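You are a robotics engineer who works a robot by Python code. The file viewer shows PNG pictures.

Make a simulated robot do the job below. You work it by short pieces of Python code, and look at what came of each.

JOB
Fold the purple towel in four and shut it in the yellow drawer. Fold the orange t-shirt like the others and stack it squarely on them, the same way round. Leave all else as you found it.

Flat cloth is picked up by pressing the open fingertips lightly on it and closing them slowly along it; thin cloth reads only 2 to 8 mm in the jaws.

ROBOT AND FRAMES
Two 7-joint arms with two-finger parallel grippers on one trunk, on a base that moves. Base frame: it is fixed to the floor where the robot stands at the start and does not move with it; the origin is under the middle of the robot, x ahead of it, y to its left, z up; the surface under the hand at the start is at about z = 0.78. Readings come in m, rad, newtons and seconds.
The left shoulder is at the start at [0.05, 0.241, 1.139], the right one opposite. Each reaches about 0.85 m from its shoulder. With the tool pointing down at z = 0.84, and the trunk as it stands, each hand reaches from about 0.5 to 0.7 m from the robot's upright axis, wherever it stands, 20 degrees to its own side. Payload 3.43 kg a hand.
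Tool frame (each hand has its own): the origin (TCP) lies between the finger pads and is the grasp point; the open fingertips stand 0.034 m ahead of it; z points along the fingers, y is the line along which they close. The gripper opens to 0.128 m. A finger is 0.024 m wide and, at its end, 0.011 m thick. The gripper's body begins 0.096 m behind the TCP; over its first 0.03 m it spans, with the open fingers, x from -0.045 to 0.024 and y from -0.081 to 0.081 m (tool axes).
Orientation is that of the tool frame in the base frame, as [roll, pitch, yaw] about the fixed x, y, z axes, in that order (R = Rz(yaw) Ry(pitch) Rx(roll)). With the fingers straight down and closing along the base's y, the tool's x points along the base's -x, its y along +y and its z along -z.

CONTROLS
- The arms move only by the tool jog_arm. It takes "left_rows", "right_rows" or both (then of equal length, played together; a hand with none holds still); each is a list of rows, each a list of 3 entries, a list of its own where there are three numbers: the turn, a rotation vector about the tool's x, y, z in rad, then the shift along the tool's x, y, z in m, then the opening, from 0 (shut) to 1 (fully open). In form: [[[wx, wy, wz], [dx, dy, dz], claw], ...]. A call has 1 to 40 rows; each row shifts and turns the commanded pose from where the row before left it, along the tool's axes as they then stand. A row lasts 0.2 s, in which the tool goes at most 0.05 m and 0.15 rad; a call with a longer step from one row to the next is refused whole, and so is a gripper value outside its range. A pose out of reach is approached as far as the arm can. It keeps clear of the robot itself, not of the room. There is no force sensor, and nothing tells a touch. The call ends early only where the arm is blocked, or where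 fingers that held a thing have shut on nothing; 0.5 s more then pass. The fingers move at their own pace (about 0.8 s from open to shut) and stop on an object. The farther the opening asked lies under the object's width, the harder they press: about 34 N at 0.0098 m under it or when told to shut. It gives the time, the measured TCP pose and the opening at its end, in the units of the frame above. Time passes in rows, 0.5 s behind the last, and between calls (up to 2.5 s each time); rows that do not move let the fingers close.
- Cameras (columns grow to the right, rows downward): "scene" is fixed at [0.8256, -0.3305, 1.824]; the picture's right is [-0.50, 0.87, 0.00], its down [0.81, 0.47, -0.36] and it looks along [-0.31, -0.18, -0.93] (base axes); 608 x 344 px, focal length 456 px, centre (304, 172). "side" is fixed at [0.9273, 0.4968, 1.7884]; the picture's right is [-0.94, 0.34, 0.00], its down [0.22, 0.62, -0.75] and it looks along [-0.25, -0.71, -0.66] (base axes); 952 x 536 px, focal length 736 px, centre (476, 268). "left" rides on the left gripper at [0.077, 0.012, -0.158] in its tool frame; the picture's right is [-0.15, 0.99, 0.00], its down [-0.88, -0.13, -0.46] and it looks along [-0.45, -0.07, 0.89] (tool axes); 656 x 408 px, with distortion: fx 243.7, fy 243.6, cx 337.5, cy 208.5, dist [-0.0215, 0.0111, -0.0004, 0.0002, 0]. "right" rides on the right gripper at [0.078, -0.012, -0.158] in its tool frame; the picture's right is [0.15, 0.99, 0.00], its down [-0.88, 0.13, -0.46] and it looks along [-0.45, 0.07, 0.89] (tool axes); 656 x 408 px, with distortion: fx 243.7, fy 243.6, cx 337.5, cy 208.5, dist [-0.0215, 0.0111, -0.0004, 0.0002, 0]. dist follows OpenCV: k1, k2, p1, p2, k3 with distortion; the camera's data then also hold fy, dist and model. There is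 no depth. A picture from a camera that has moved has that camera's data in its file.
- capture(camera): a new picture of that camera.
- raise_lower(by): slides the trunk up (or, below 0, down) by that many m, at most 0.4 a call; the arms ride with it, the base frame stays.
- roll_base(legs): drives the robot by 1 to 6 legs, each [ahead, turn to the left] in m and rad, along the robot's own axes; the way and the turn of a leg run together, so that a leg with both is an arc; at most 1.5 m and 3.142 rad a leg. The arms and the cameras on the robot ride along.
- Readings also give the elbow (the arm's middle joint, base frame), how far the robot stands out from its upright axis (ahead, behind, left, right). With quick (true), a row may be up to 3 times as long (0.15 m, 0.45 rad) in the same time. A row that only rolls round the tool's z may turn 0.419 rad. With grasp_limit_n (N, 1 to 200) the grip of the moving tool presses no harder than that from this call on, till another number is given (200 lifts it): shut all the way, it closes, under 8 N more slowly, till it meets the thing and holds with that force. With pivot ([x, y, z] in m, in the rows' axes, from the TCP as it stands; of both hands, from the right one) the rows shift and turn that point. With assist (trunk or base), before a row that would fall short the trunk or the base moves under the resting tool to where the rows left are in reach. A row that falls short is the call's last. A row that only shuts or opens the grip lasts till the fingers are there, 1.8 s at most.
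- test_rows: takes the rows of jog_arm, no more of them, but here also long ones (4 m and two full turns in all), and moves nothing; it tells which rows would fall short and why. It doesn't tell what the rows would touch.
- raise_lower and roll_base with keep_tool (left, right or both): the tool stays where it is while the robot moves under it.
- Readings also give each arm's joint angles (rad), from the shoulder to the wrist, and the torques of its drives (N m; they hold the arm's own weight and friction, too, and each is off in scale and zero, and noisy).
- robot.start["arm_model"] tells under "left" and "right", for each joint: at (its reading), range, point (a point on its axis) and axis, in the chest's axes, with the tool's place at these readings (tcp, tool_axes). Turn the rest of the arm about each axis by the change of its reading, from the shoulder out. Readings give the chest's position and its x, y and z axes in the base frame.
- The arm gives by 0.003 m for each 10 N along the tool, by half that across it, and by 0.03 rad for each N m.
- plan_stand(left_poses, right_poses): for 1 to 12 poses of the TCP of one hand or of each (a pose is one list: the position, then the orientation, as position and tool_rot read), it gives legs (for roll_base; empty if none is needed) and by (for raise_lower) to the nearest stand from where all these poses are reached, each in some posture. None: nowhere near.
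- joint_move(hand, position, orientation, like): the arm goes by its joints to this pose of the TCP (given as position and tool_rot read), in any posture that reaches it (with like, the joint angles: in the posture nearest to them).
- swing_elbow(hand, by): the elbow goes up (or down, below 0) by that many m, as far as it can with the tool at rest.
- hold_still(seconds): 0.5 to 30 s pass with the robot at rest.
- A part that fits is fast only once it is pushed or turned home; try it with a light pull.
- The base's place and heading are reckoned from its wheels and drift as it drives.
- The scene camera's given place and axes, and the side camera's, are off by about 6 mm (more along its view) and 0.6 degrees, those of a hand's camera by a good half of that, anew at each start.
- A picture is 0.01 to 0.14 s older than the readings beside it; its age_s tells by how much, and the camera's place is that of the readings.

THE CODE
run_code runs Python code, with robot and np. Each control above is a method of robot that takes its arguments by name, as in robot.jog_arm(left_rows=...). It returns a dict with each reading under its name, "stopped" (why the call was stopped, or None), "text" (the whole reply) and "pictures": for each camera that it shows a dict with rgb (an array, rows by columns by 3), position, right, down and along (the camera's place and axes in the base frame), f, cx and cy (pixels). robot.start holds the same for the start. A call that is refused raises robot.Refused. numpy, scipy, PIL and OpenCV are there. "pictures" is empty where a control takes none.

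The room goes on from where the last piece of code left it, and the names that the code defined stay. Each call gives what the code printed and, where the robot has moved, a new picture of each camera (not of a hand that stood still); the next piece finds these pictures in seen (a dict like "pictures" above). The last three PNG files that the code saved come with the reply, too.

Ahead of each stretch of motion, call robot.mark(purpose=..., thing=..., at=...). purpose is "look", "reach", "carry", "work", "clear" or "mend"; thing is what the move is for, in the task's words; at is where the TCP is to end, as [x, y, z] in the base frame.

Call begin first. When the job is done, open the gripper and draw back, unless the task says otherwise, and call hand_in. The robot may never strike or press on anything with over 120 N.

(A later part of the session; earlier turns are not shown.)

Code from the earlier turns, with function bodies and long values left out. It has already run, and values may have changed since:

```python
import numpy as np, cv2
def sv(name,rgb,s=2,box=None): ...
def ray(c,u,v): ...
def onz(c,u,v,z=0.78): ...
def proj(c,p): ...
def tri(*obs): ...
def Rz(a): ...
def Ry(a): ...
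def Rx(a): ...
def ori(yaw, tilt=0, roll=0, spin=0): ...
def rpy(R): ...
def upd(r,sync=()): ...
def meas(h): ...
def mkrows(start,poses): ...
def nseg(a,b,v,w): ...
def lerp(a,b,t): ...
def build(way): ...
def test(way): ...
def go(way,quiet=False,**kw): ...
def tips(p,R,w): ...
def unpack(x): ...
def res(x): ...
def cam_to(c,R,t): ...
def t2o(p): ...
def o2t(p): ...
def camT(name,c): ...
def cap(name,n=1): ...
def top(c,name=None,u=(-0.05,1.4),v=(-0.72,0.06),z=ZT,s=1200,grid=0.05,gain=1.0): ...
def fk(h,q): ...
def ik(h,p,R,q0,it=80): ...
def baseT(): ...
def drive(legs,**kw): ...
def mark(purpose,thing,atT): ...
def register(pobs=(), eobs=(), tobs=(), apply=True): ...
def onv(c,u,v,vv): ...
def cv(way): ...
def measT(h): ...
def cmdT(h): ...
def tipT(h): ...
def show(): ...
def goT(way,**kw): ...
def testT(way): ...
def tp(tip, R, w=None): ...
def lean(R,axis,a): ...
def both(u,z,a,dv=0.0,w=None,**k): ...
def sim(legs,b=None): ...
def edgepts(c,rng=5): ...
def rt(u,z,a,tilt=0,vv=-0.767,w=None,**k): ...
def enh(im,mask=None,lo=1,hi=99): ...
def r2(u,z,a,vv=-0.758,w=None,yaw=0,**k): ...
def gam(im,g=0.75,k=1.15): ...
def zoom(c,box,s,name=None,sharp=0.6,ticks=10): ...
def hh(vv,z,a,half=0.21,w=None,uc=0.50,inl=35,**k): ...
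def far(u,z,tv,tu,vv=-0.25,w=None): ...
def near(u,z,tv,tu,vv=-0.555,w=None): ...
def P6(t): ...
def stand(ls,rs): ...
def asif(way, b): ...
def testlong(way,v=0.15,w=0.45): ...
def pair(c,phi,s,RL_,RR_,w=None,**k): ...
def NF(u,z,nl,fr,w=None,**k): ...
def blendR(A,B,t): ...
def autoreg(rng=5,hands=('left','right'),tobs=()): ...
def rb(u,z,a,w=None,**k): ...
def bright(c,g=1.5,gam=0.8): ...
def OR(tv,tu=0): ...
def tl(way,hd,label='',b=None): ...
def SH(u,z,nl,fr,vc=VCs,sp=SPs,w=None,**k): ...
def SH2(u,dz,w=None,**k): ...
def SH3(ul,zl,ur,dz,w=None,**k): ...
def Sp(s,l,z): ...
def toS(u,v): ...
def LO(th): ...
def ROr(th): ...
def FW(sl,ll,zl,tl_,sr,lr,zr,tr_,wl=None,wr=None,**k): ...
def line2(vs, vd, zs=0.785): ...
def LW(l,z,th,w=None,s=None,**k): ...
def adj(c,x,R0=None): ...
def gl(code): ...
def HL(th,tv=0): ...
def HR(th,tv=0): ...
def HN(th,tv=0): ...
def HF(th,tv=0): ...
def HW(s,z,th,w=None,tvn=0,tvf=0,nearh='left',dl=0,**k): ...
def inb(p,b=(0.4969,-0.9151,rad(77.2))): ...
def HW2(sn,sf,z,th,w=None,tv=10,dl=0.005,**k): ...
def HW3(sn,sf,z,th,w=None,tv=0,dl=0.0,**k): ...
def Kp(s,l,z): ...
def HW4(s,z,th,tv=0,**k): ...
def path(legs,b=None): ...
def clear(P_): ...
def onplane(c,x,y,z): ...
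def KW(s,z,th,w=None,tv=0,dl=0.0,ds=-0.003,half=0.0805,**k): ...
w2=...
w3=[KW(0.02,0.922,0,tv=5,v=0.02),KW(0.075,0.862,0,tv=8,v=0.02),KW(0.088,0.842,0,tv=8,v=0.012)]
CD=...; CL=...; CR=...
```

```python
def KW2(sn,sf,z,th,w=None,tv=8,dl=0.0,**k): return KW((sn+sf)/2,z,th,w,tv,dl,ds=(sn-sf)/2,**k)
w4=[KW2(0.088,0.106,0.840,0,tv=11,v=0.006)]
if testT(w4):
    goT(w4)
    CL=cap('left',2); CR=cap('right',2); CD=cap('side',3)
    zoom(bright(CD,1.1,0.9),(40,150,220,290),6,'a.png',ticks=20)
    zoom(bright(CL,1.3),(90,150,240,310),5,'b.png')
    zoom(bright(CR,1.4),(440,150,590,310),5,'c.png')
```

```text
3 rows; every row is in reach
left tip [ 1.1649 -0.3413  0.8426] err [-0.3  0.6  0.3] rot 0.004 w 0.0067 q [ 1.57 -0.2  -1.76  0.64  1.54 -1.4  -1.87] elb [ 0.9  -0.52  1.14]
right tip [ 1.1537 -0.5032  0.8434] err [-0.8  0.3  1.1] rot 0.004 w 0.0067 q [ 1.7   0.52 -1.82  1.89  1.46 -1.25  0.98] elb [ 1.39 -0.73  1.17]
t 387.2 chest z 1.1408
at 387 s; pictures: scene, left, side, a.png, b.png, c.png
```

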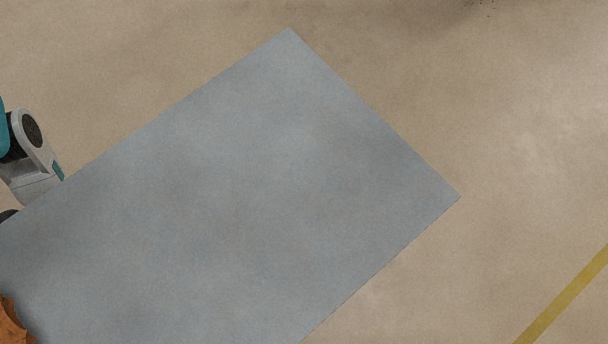

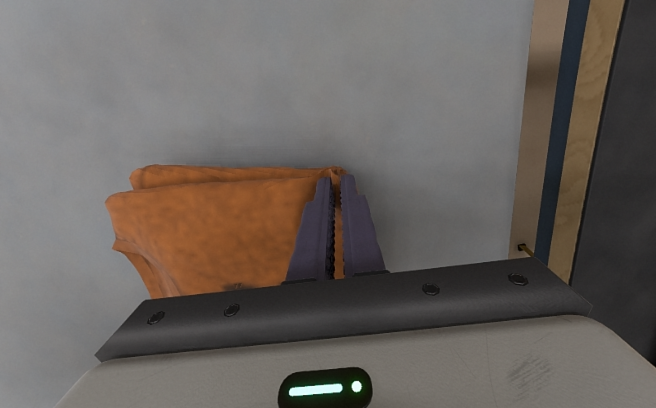

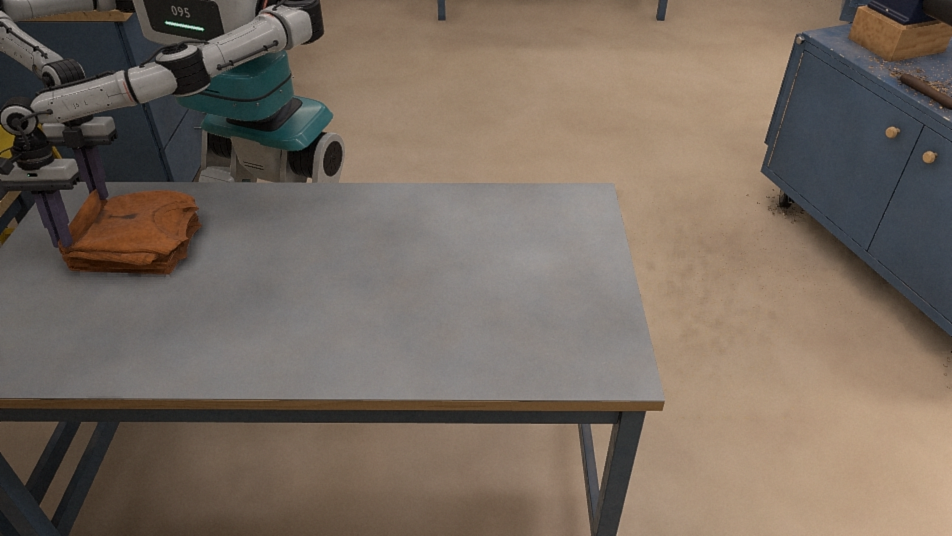

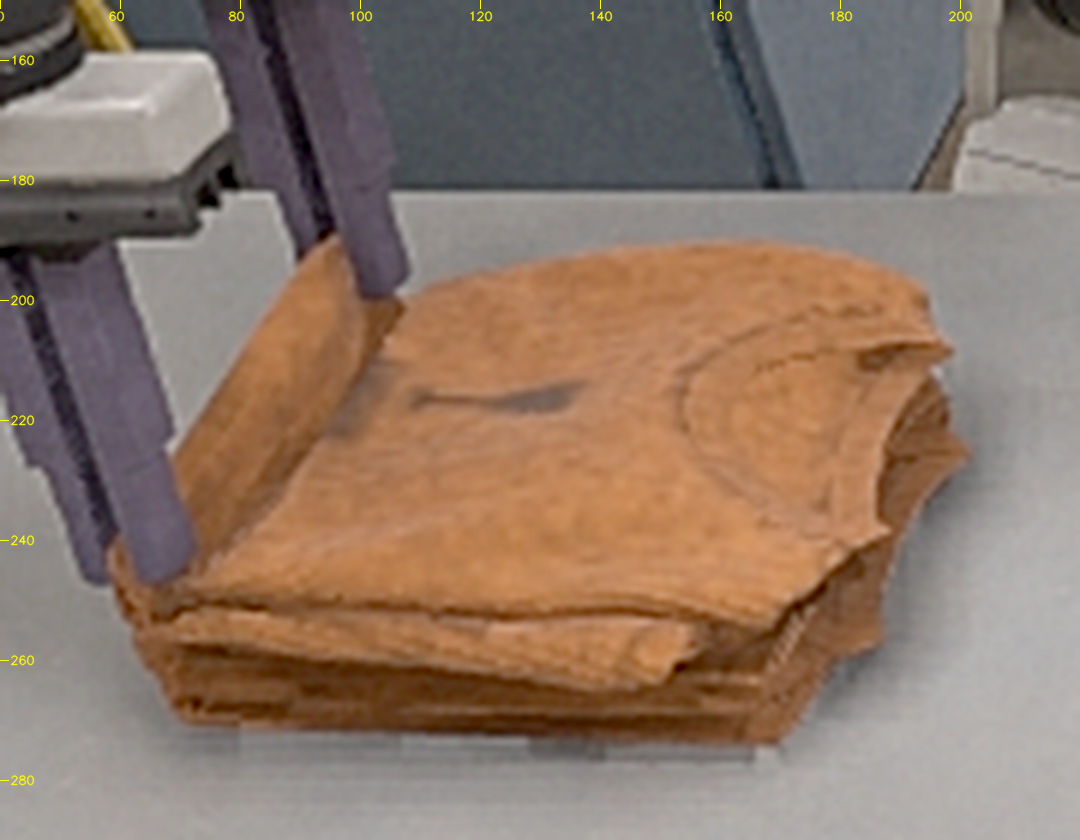

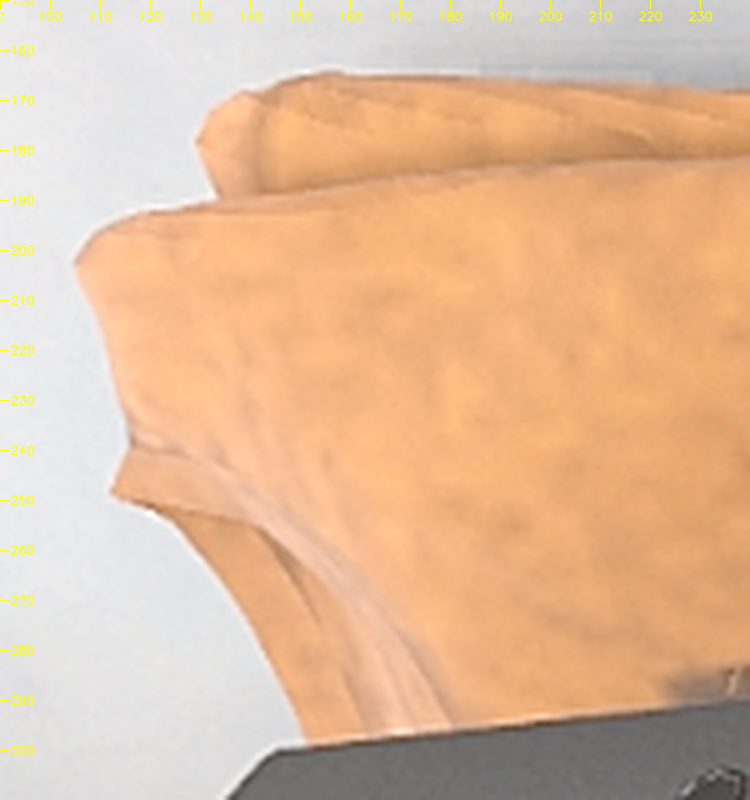

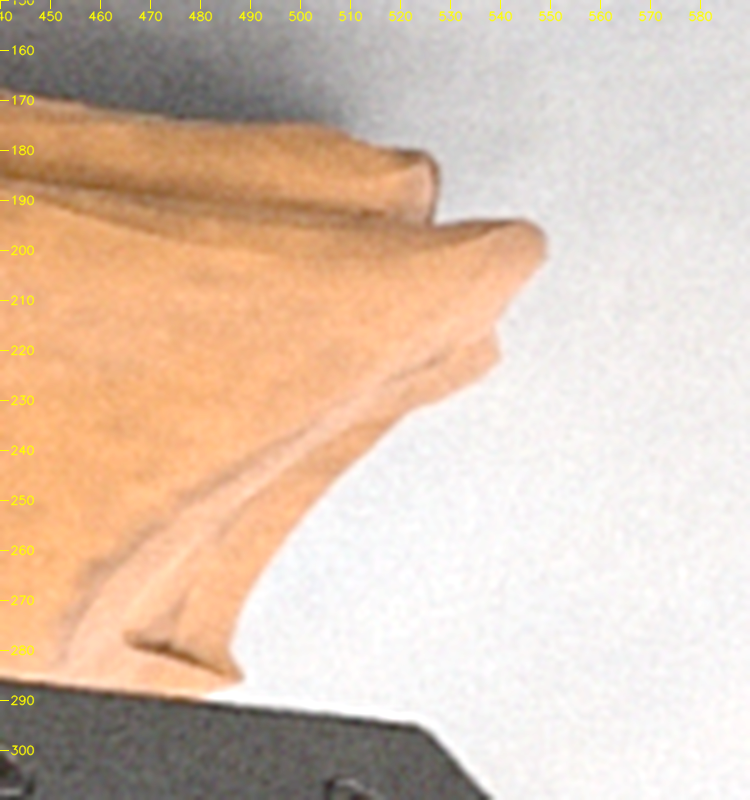

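```python
print('far tip',tri((CL,112,248),(CD,188,238.5)),tri((CR,488,285),(CD,188,238.5)))
print('near tip',tri((CR,540,221),(CD,199,208)))
print('far shoulder',tri((CL,105,201),(CD,169,254)))
print('near shoulder',tri((CR,549,198),(CD,195,199)))
print('far hem',tri((CL,130,176),(CD,152,263)))
for se,tv2,th2 in [(0.135,18,14),(0.13,20,16),(0.125,20,18)]:
    rel=[KW2(0.088,0.103,0.839,2,0.040,tv=11,n=4),KW2(0.092,0.105,0.839,5,0.045,tv=12,n=1),
         KW2(se,se+0.005,0.846,th2,0.05,tv=tv2,v=0.010),KW2(se+0.005,se+0.005,0.89,th2,0.06,tv=tv2,v=0.02)]
    ok=testT(rel)
    if ok: break
print(se,tv2,th2)
```

```text
far tip (array([ 0.9266, -0.3827,  0.8277]), [0.0007826122304650703, 0.000782612230465139]) (array([ 0.9273, -0.3837,  0.8274]), [0.0007359559977830443, 0.000735955997783038])
near tip (array([ 0.9362, -0.4934,  0.8257]), [0.0002774947142995908, 0.0002774947142993705])
far shoulder (array([ 0.9466, -0.3308,  0.8326]), [0.002401556807646567, 0.002401556807646672])
near shoulder (array([ 0.9524, -0.5225,  0.8293]), [1.1094414031859689e-05, 1.1094414031867126e-05])
far hem (array([ 0.9747, -0.3101,  0.8273]), [0.0034539651337961736, 0.003453965133796164])
12 rows; every row is in reach
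0.135 18 14
at 387 s; pictures: scene, side
```

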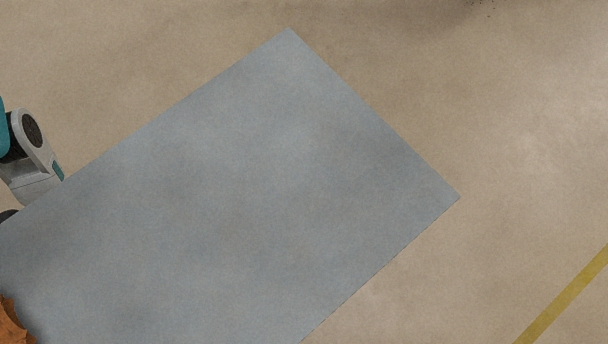

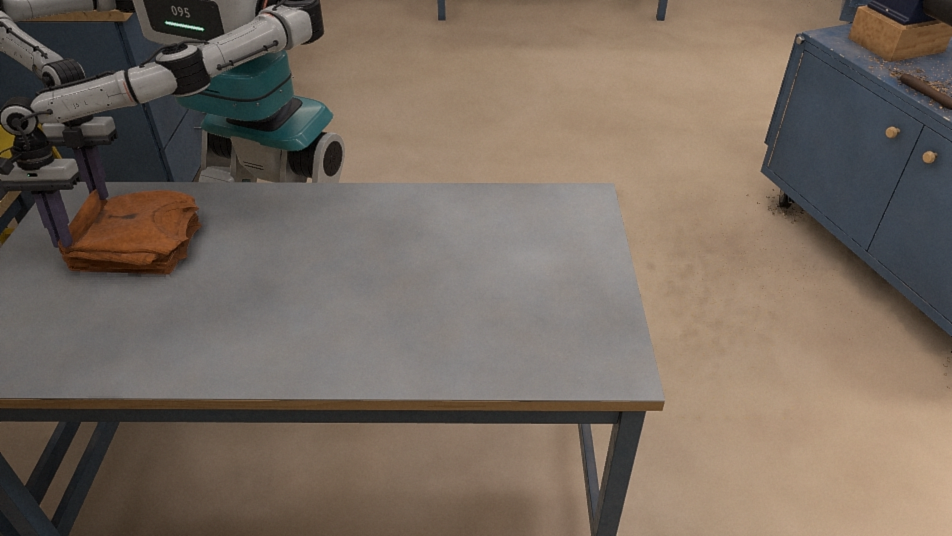

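```python
rel=[KW2(0.089,0.106,0.840,0,0.014,tv=11,n=1),KW2(0.101,0.117,0.843,7,0.044,tv=14,n=4),KW2(0.106,0.120,0.845,10,0.048,tv=16,n=1),
     KW2(0.135,0.140,0.850,14,0.05,tv=18,v=0.010),KW2(0.138,0.138,0.89,14,0.06,tv=18,v=0.02)]
if testT(rel):
    mark('clear','orange t-shirt',Kp(0.138,0,0.92))
    goT(rel)
    CL=cap('left',2); CR=cap('right',2); CD=cap('side',3)
    zoom(bright(CD,1.1,0.9),(30,150,220,290),6,'a.png',ticks=20)
    zoom(bright(CL,1.3),(120,110,400,310),4,'b.png',ticks=20)
    zoom(bright(CR,1.4),(290,110,570,310),4,'c.png',ticks=20)
```

```text
12 rows; every row is in reach
left tip [ 1.1974 -0.3404  0.894 ] err [ 0.1 -0.2  0.2] rot 0.004 w 0.0596 q [ 1.68 -0.01 -1.76  1.07  1.45 -1.2  -1.56] elb [ 0.85 -0.49  1.17]
right tip [ 1.2043 -0.5012  0.8938] err [-0.2 -0.2  0. ] rot 0.005 w 0.0599 q [ 1.85  0.54 -1.87  2.04  1.31 -1.38  1.07] elb [ 1.39 -0.75  1.21]
t 390.6 chest z 1.1415
at 391 s; pictures: scene, right, left, side, a.png, b.png, c.png
```

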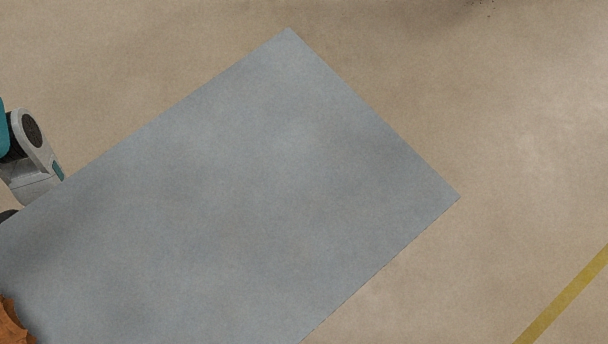

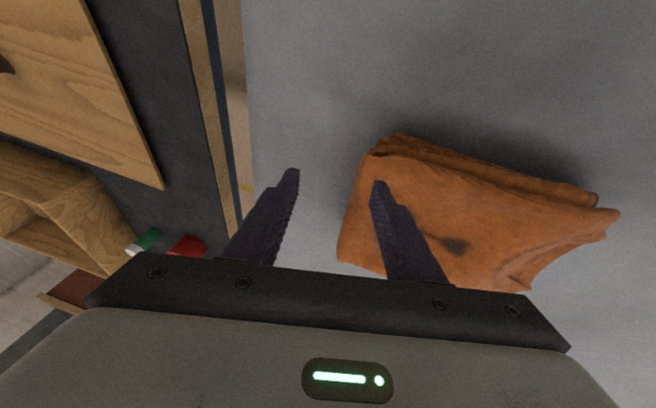

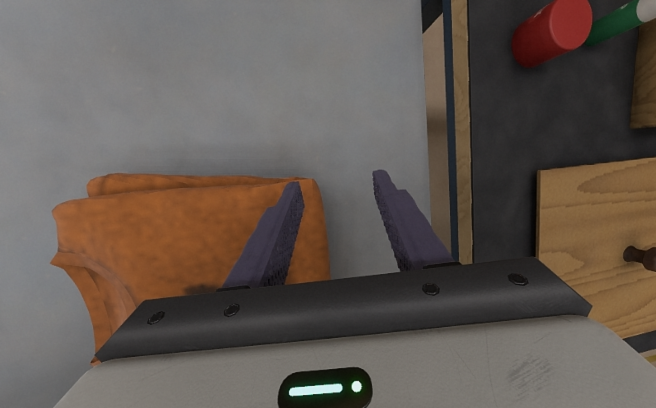

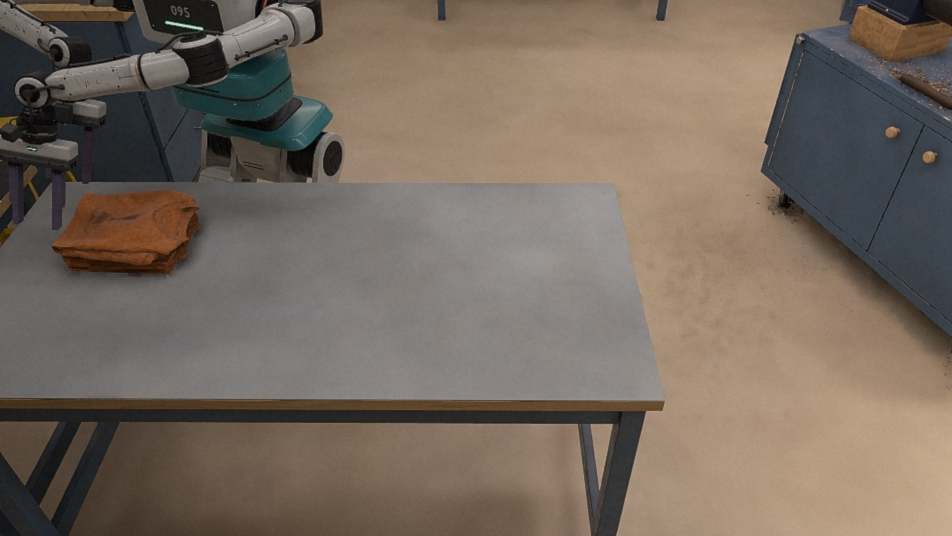

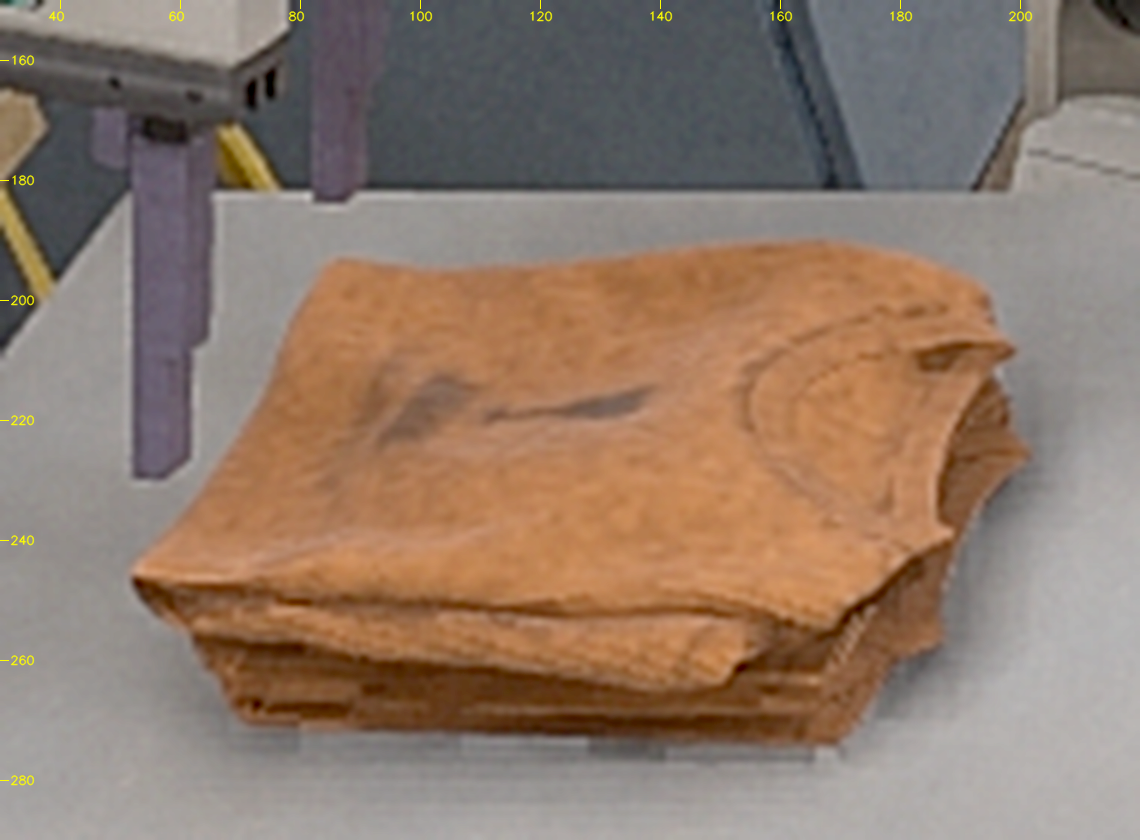

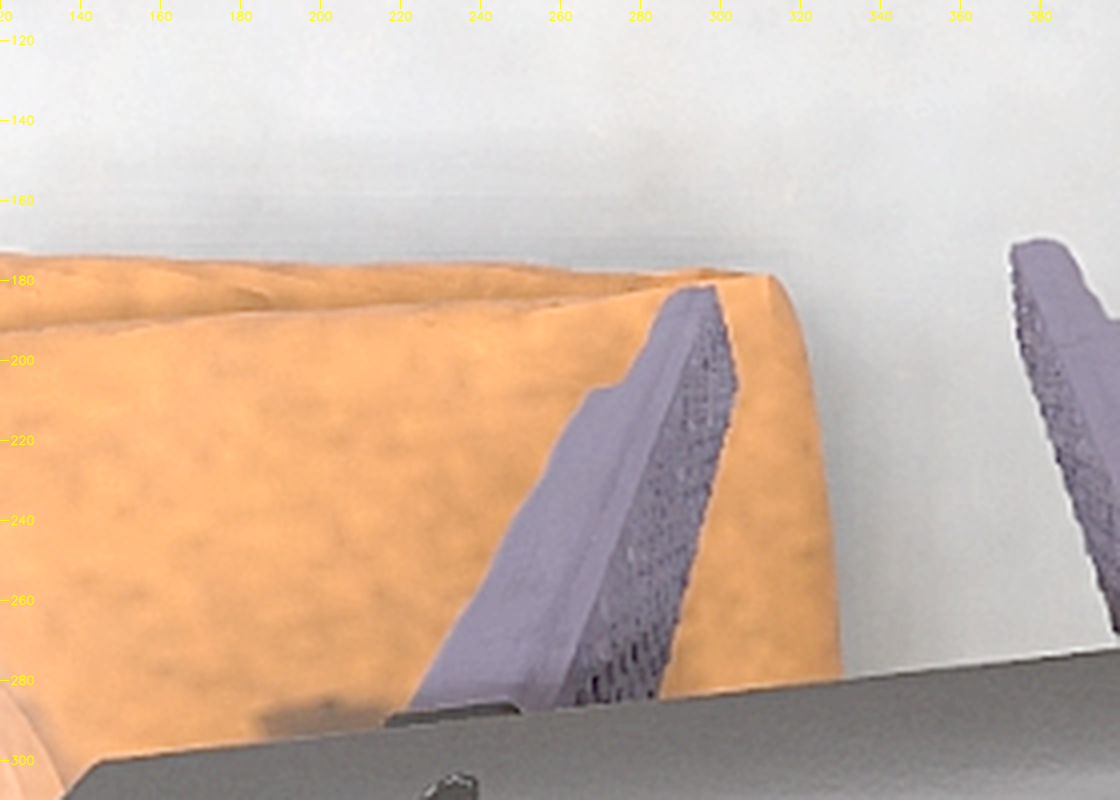

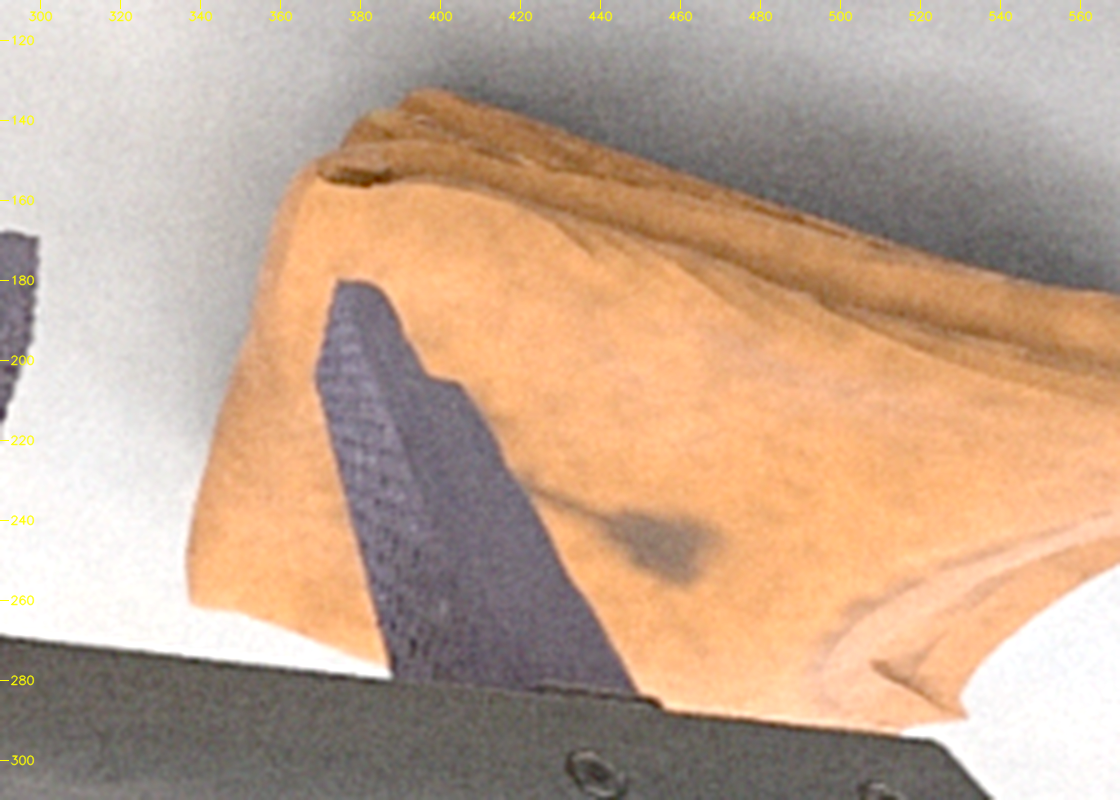

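```python
print('far fold corner',tri((CL,312,179),(CD,52,246),(CR,338,260)))
print('near fold corner',tri((CR,368,156),(CD,85,194)))
print('trophy top',tri((CR,465,246),(CD,137,216)))
print('trophy stem',tri((CR,440,239),(CD,124,218)))
print('neck front',tri((CR,496,277),(CD,154,218)))
print('far tip',tri((CL,51,263),(CD,188,238.5),(CR,532,289)))
print('near tip',tri((CR,606,237),(CD,199,208)))
print('near edge bulge', [np.round(onv(CD,165,190.5,v_),3) for v_ in (-0.50,-0.515)])
top(bright(CD,1.1,0.9),'a.png',u=(0.88,1.24),v=(-0.60,-0.26),z=0.84,s=2800,grid=0.02)
```

```text
far fold corner (array([ 1.1793, -0.33  ,  0.8501]), [0.0009505073968952562, 0.0014133411576816351, 0.0021944724102696])
near fold corner (array([ 1.1866, -0.5115,  0.8495]), [0.0009269920436002606, 0.000926992043600103])
trophy top (array([ 1.0483, -0.4372,  0.8449]), [0.0017336946141872584, 0.001733694614187432])
trophy stem (array([ 1.0754, -0.4329,  0.8428]), [0.002095205328157589, 0.0020952053281577594])
neck front (array([ 1.0011, -0.4163,  0.8558]), [0.0008182602655580753, 0.0008182602655579984])
far tip (array([ 0.927 , -0.3839,  0.8268]), [0.0008212466422741195, 0.0007296172179338818, 0.00036317475766034697])
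near tip (array([ 0.936 , -0.4939,  0.8257]), [0.0001493988449080887, 0.00014939884490851638])
near edge bulge [array([ 1.001, -0.5  ,  0.868]), array([ 1.009, -0.515,  0.857])]
at 391 s; pictures: a.png
```

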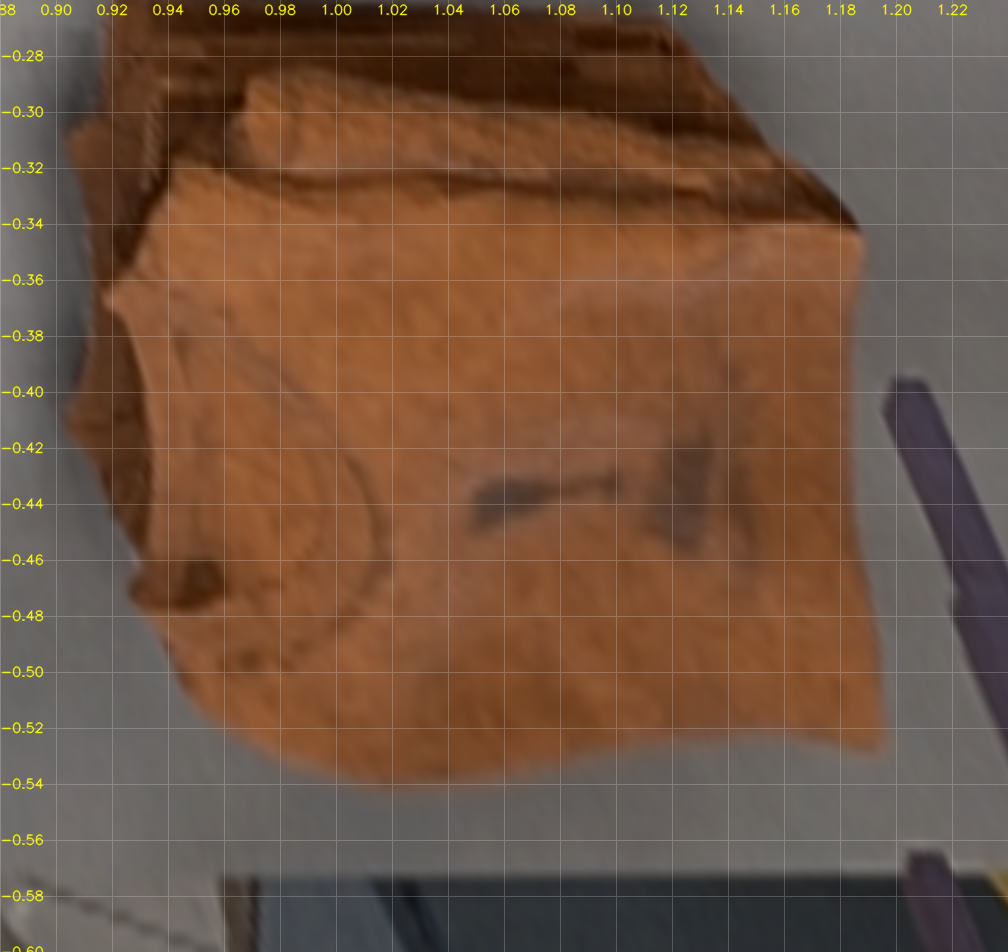

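```python
CL=cap('left',8); CR=cap('right',8); CD=cap('side',12)
us=np.arange(0.90,1.22,0.002); vs=np.arange(-0.29,-0.56,-0.002); UU,VV=np.meshgrid(us,vs)
def rect(c,z):
    P_=np.c_[UU.ravel(),VV.ravel(),np.full(UU.size,z)]; q=proj(c,P_).astype(np.float32)-0.5
    im=c['rgb'].astype(np.float32); o=cv2.remap(cv2.GaussianBlur(im,(0,0),0.3 if c is CD else 0.9),q[:,0].reshape(UU.shape),q[:,1].reshape(UU.shape),cv2.INTER_LINEAR)
    m=(o[...,0]>1.6*o[...,2])&(o[...,0]>40); g_=np.log(o[...,0]+5); return g_,m.astype(np.float32)
def hp(g_,m):
    return (g_-cv2.GaussianBlur(g_*m,(0,0),3.5)/(cv2.GaussianBlur(m,(0,0),3.5)+1e-6))*m
zs=np.arange(0.815,0.885,0.002); sc=[]
for z_ in zs:
    R_=[rect(c,z_) for c in (CD,CL,CR)]; H=[np.clip(hp(*r_),-0.05,0.05) for r_ in R_]; tot=0; wt=0
    for i,j in((0,1),(0,2),(1,2)):
        m=R_[i][1]*R_[j][1]; G=lambda x:cv2.GaussianBlur(x*m,(0,0),6)
        n_=G(H[i]*H[j])/np.sqrt(G(H[i]**2)*G(H[j]**2)+1e-12); wv=G(np.ones_like(m)); tot=tot+n_*wv; wt=wt+wv
    sc.append(tot/(wt+0.15))
sc=np.array(sc); best=zs[sc.argmax(0)]; conf=sc.max(0)
print('      '+' '.join('%5.2f'%u_ for u_ in us[15:145:12]))
for r_ in range(20,122,11):
    print('%6.3f'%vs[r_],' '.join(('%5.0f'%((best[r_,c_]-0.817)*1000) if conf[r_,c_]>0.33 else '    .') for c_ in range(15,145,12)))
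```

```text
0.93  0.95  0.98  1.00  1.03  1.05  1.07  1.10  1.12  1.15  1.17
-0.330     .     .     .    24    24    24    26    -2    32     .    34
-0.352     .    24     .    30    32    34    34    32     .     .    50
-0.374     .     .     .     .    36    38    38    34    30    30    56
-0.396     .     .     .    36     .     .     .     .     .    24    24
-0.418     8     8     .    36    58    32    28     .     .    24    18
-0.440     .    10     .    36    36    28    26    24    24    24     .
-0.462     .     .     .     .    34    26    24    24    22     .     .
-0.484     .     .     .    32    32     .    22     .    24     .     .
-0.506     .     .     8     .     .     .    20    26     .     .     .
-0.528     .     .     8    30    30    32    30    26     .     .     .
at 391 s; pictures: none, as the robot has not moved
```

```python
out=[dict(left=tp([1.14,-0.35,0.97],HF(8,12),0.09),right=tp([1.21,-0.53,0.96],HN(8,12),0.09),v=0.04),
     dict(left=tp([0.86,-0.44,1.02],HF(0,0),0.128),right=tp([1.24,-0.62,1.02],HN(0,0),0.128),v=0.048)]
if testT(out):
    mark('clear','orange t-shirt',[0.86,-0.44,1.054])
    goT(out)
    CL=cap('left',3); CR=cap('right',3); CD=cap('side',3)
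    top(bright(CL,1.2),'a.png',u=(0.86,1.26),v=(-0.60,-0.26),z=0.835,s=2500,grid=0.02)
    top(bright(CR,1.3),'b.png',u=(0.86,1.26),v=(-0.60,-0.26),z=0.835,s=2500,grid=0.02)
    zoom(bright(CD,1.1,0.9),(30,150,220,290),6,'c.png',ticks=20)
```

```text
10 rows; every row is in reach
left tip [ 0.8594 -0.4409  1.02  ] err [-0.7 -1.   0. ] rot 0.008 w 0.128 q [ 2.    0.88 -1.62  1.9   1.92 -1.74 -1.68] elb [ 0.57 -0.51  1.23]
right tip [ 1.2394 -0.621   1.0204] err [-0.6 -1.   0.4] rot 0.003 w 0.128 q [ 2.06  0.85 -1.65  2.    1.99 -1.7   0.75] elb [ 1.44 -0.84  1.24]
t 393.1 chest z 1.1421
at 393 s; pictures: scene, right, left, side, a.png, b.png, c.png
```

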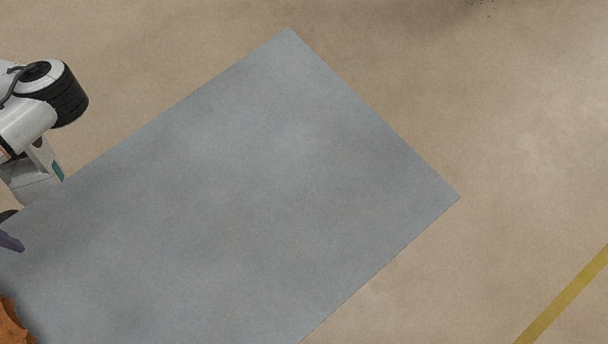

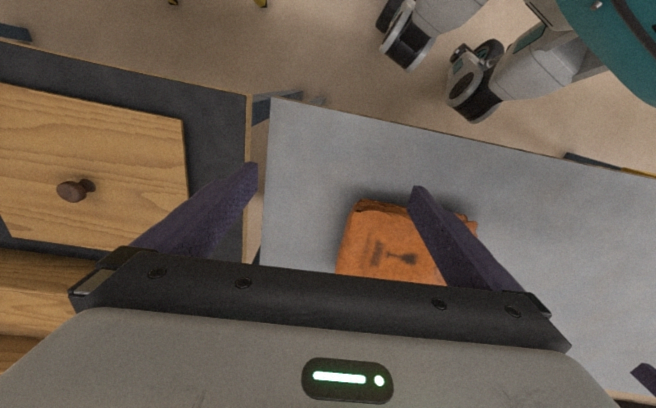

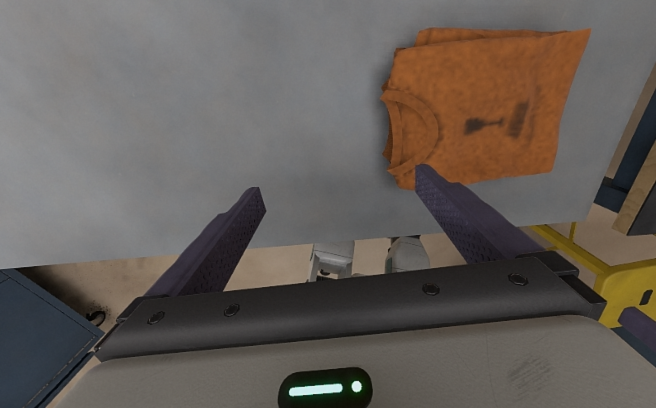

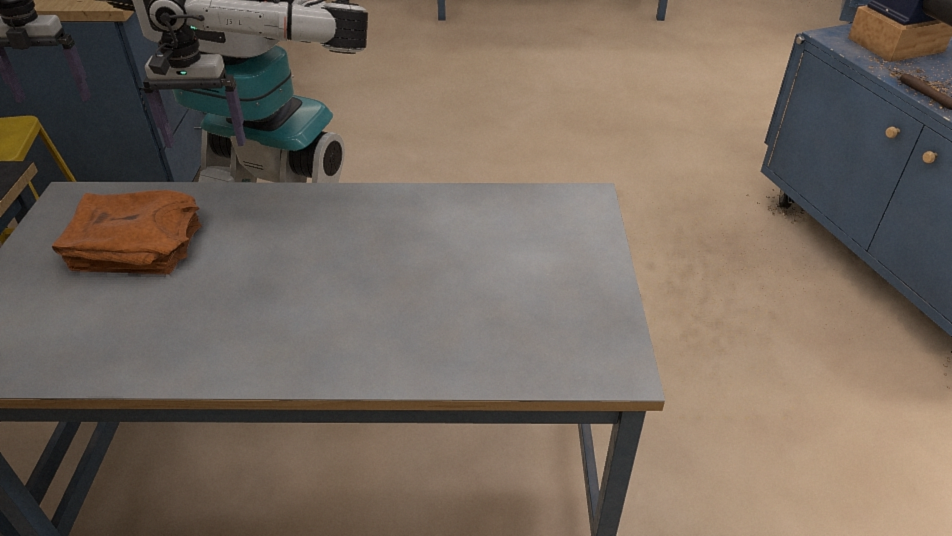

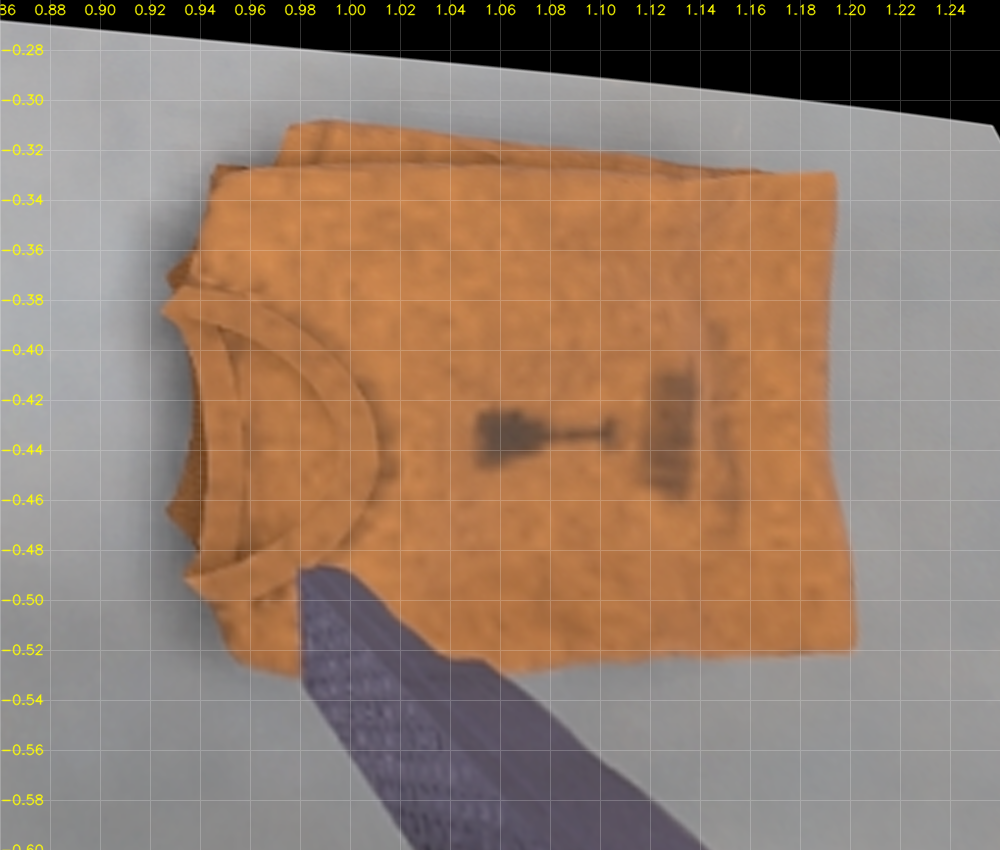

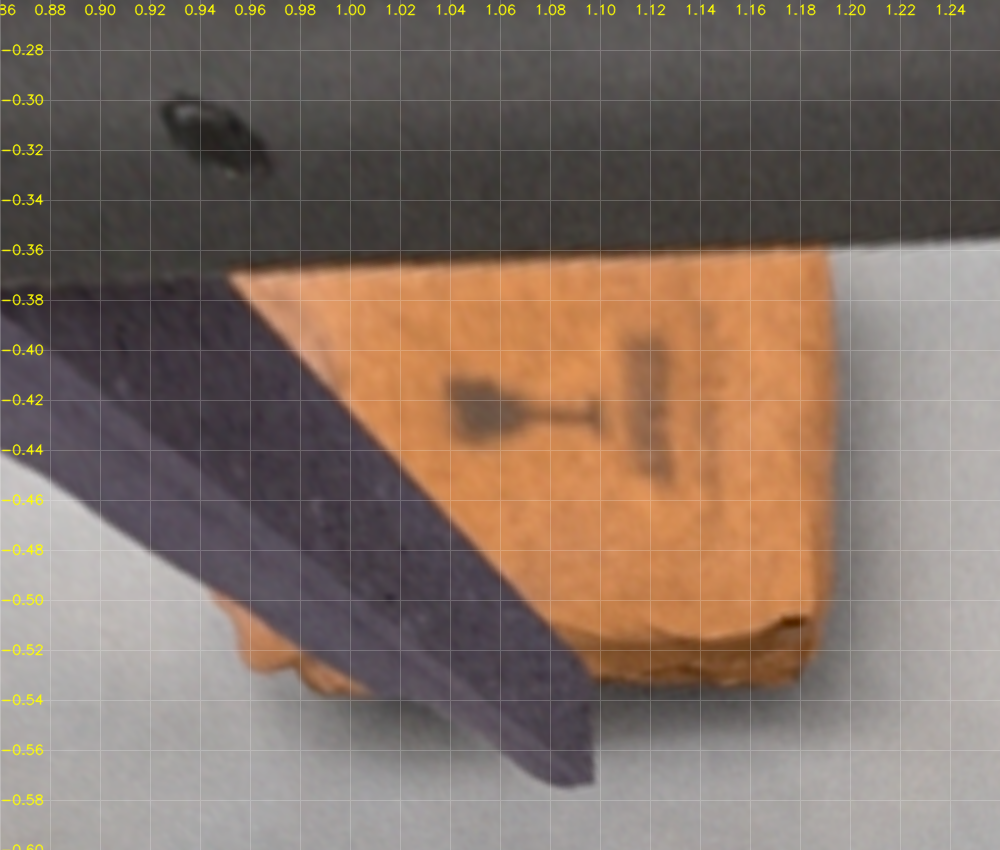

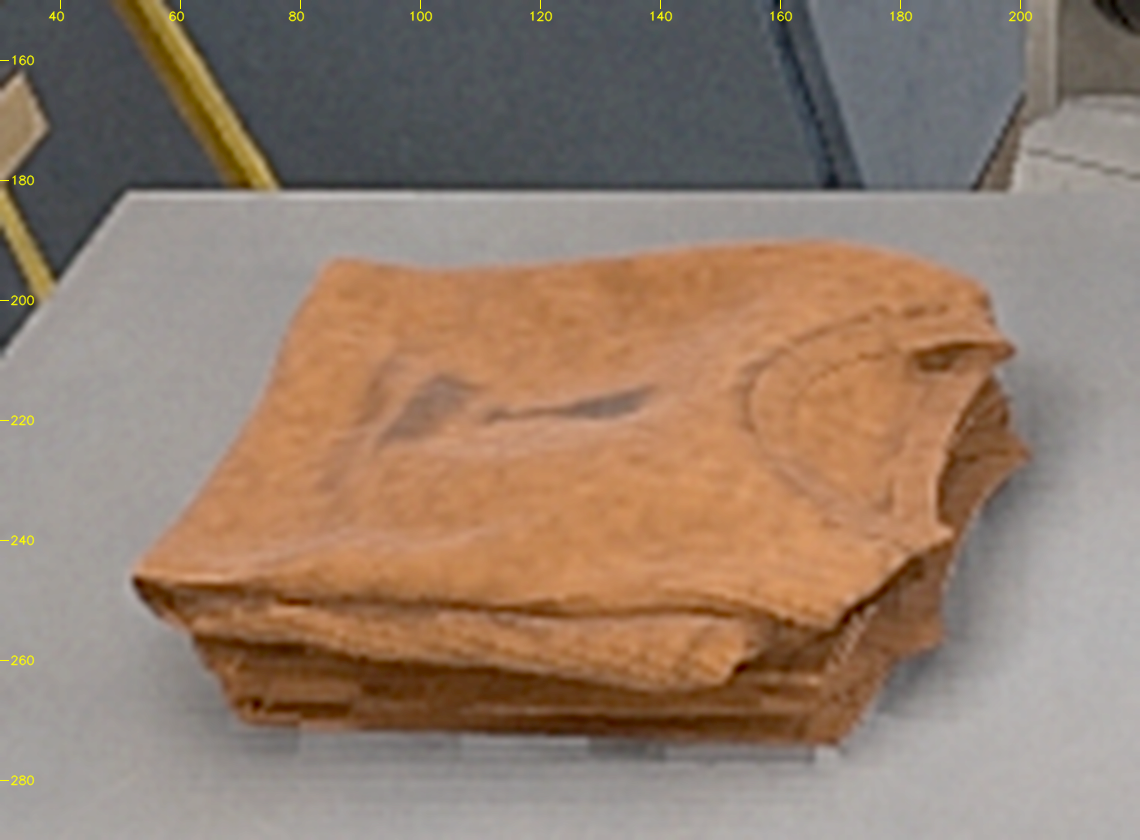

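```python
CR=cap('right',6); CS=cap('scene',3); CD=cap('side',3)
print('drawer front near end',np.round(proj(CR,np.array([[0.52,-0.662,0.72],[0.352,-0.70,0.69],[0.60,-0.658,0.781]])),1))
zoom(bright(CR,1.5),(540,120,656,200),8,'a.png')
s0_=robot.start['pictures']
A_=np.asarray(s0_['side']['rgb']); B_=CD['rgb']
sv('b.png',np.vstack([A_,B_]),1)
```

```text
drawer front near end [[668.  175.9]
 [737.5 168.5]
 [669.3 181.1]]
at 393 s; pictures: a.png, b.png
```

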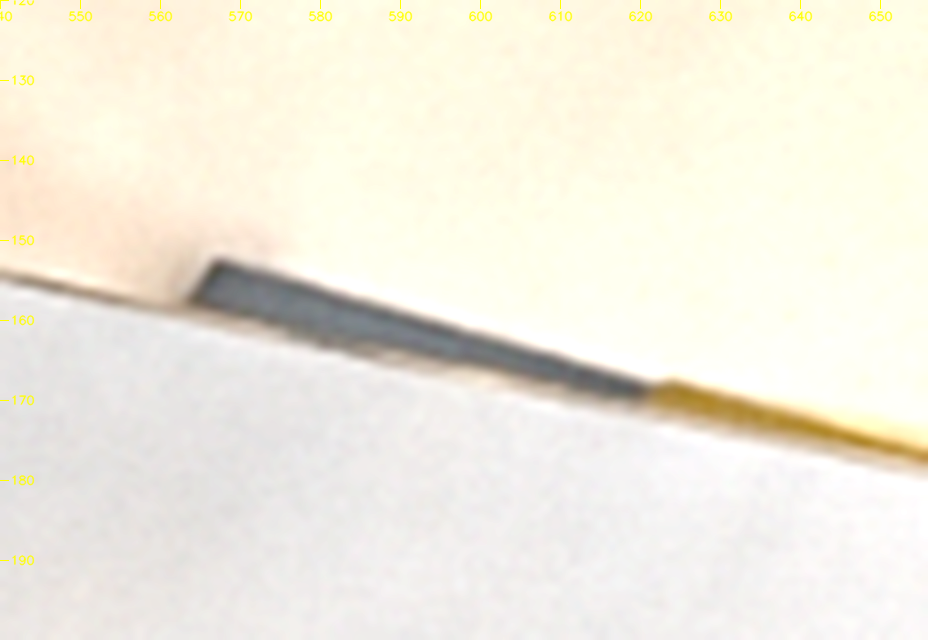

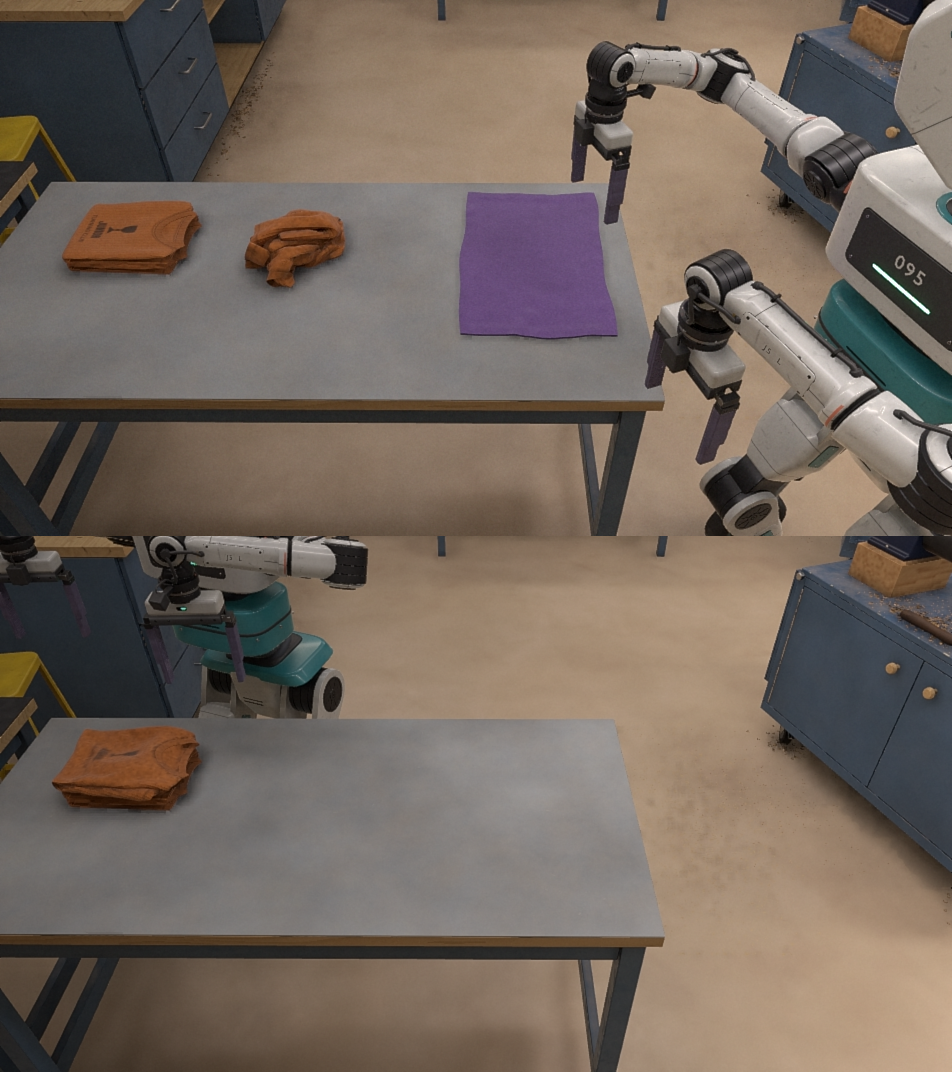

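Request:
hand_in()

```text
Handed in.
```

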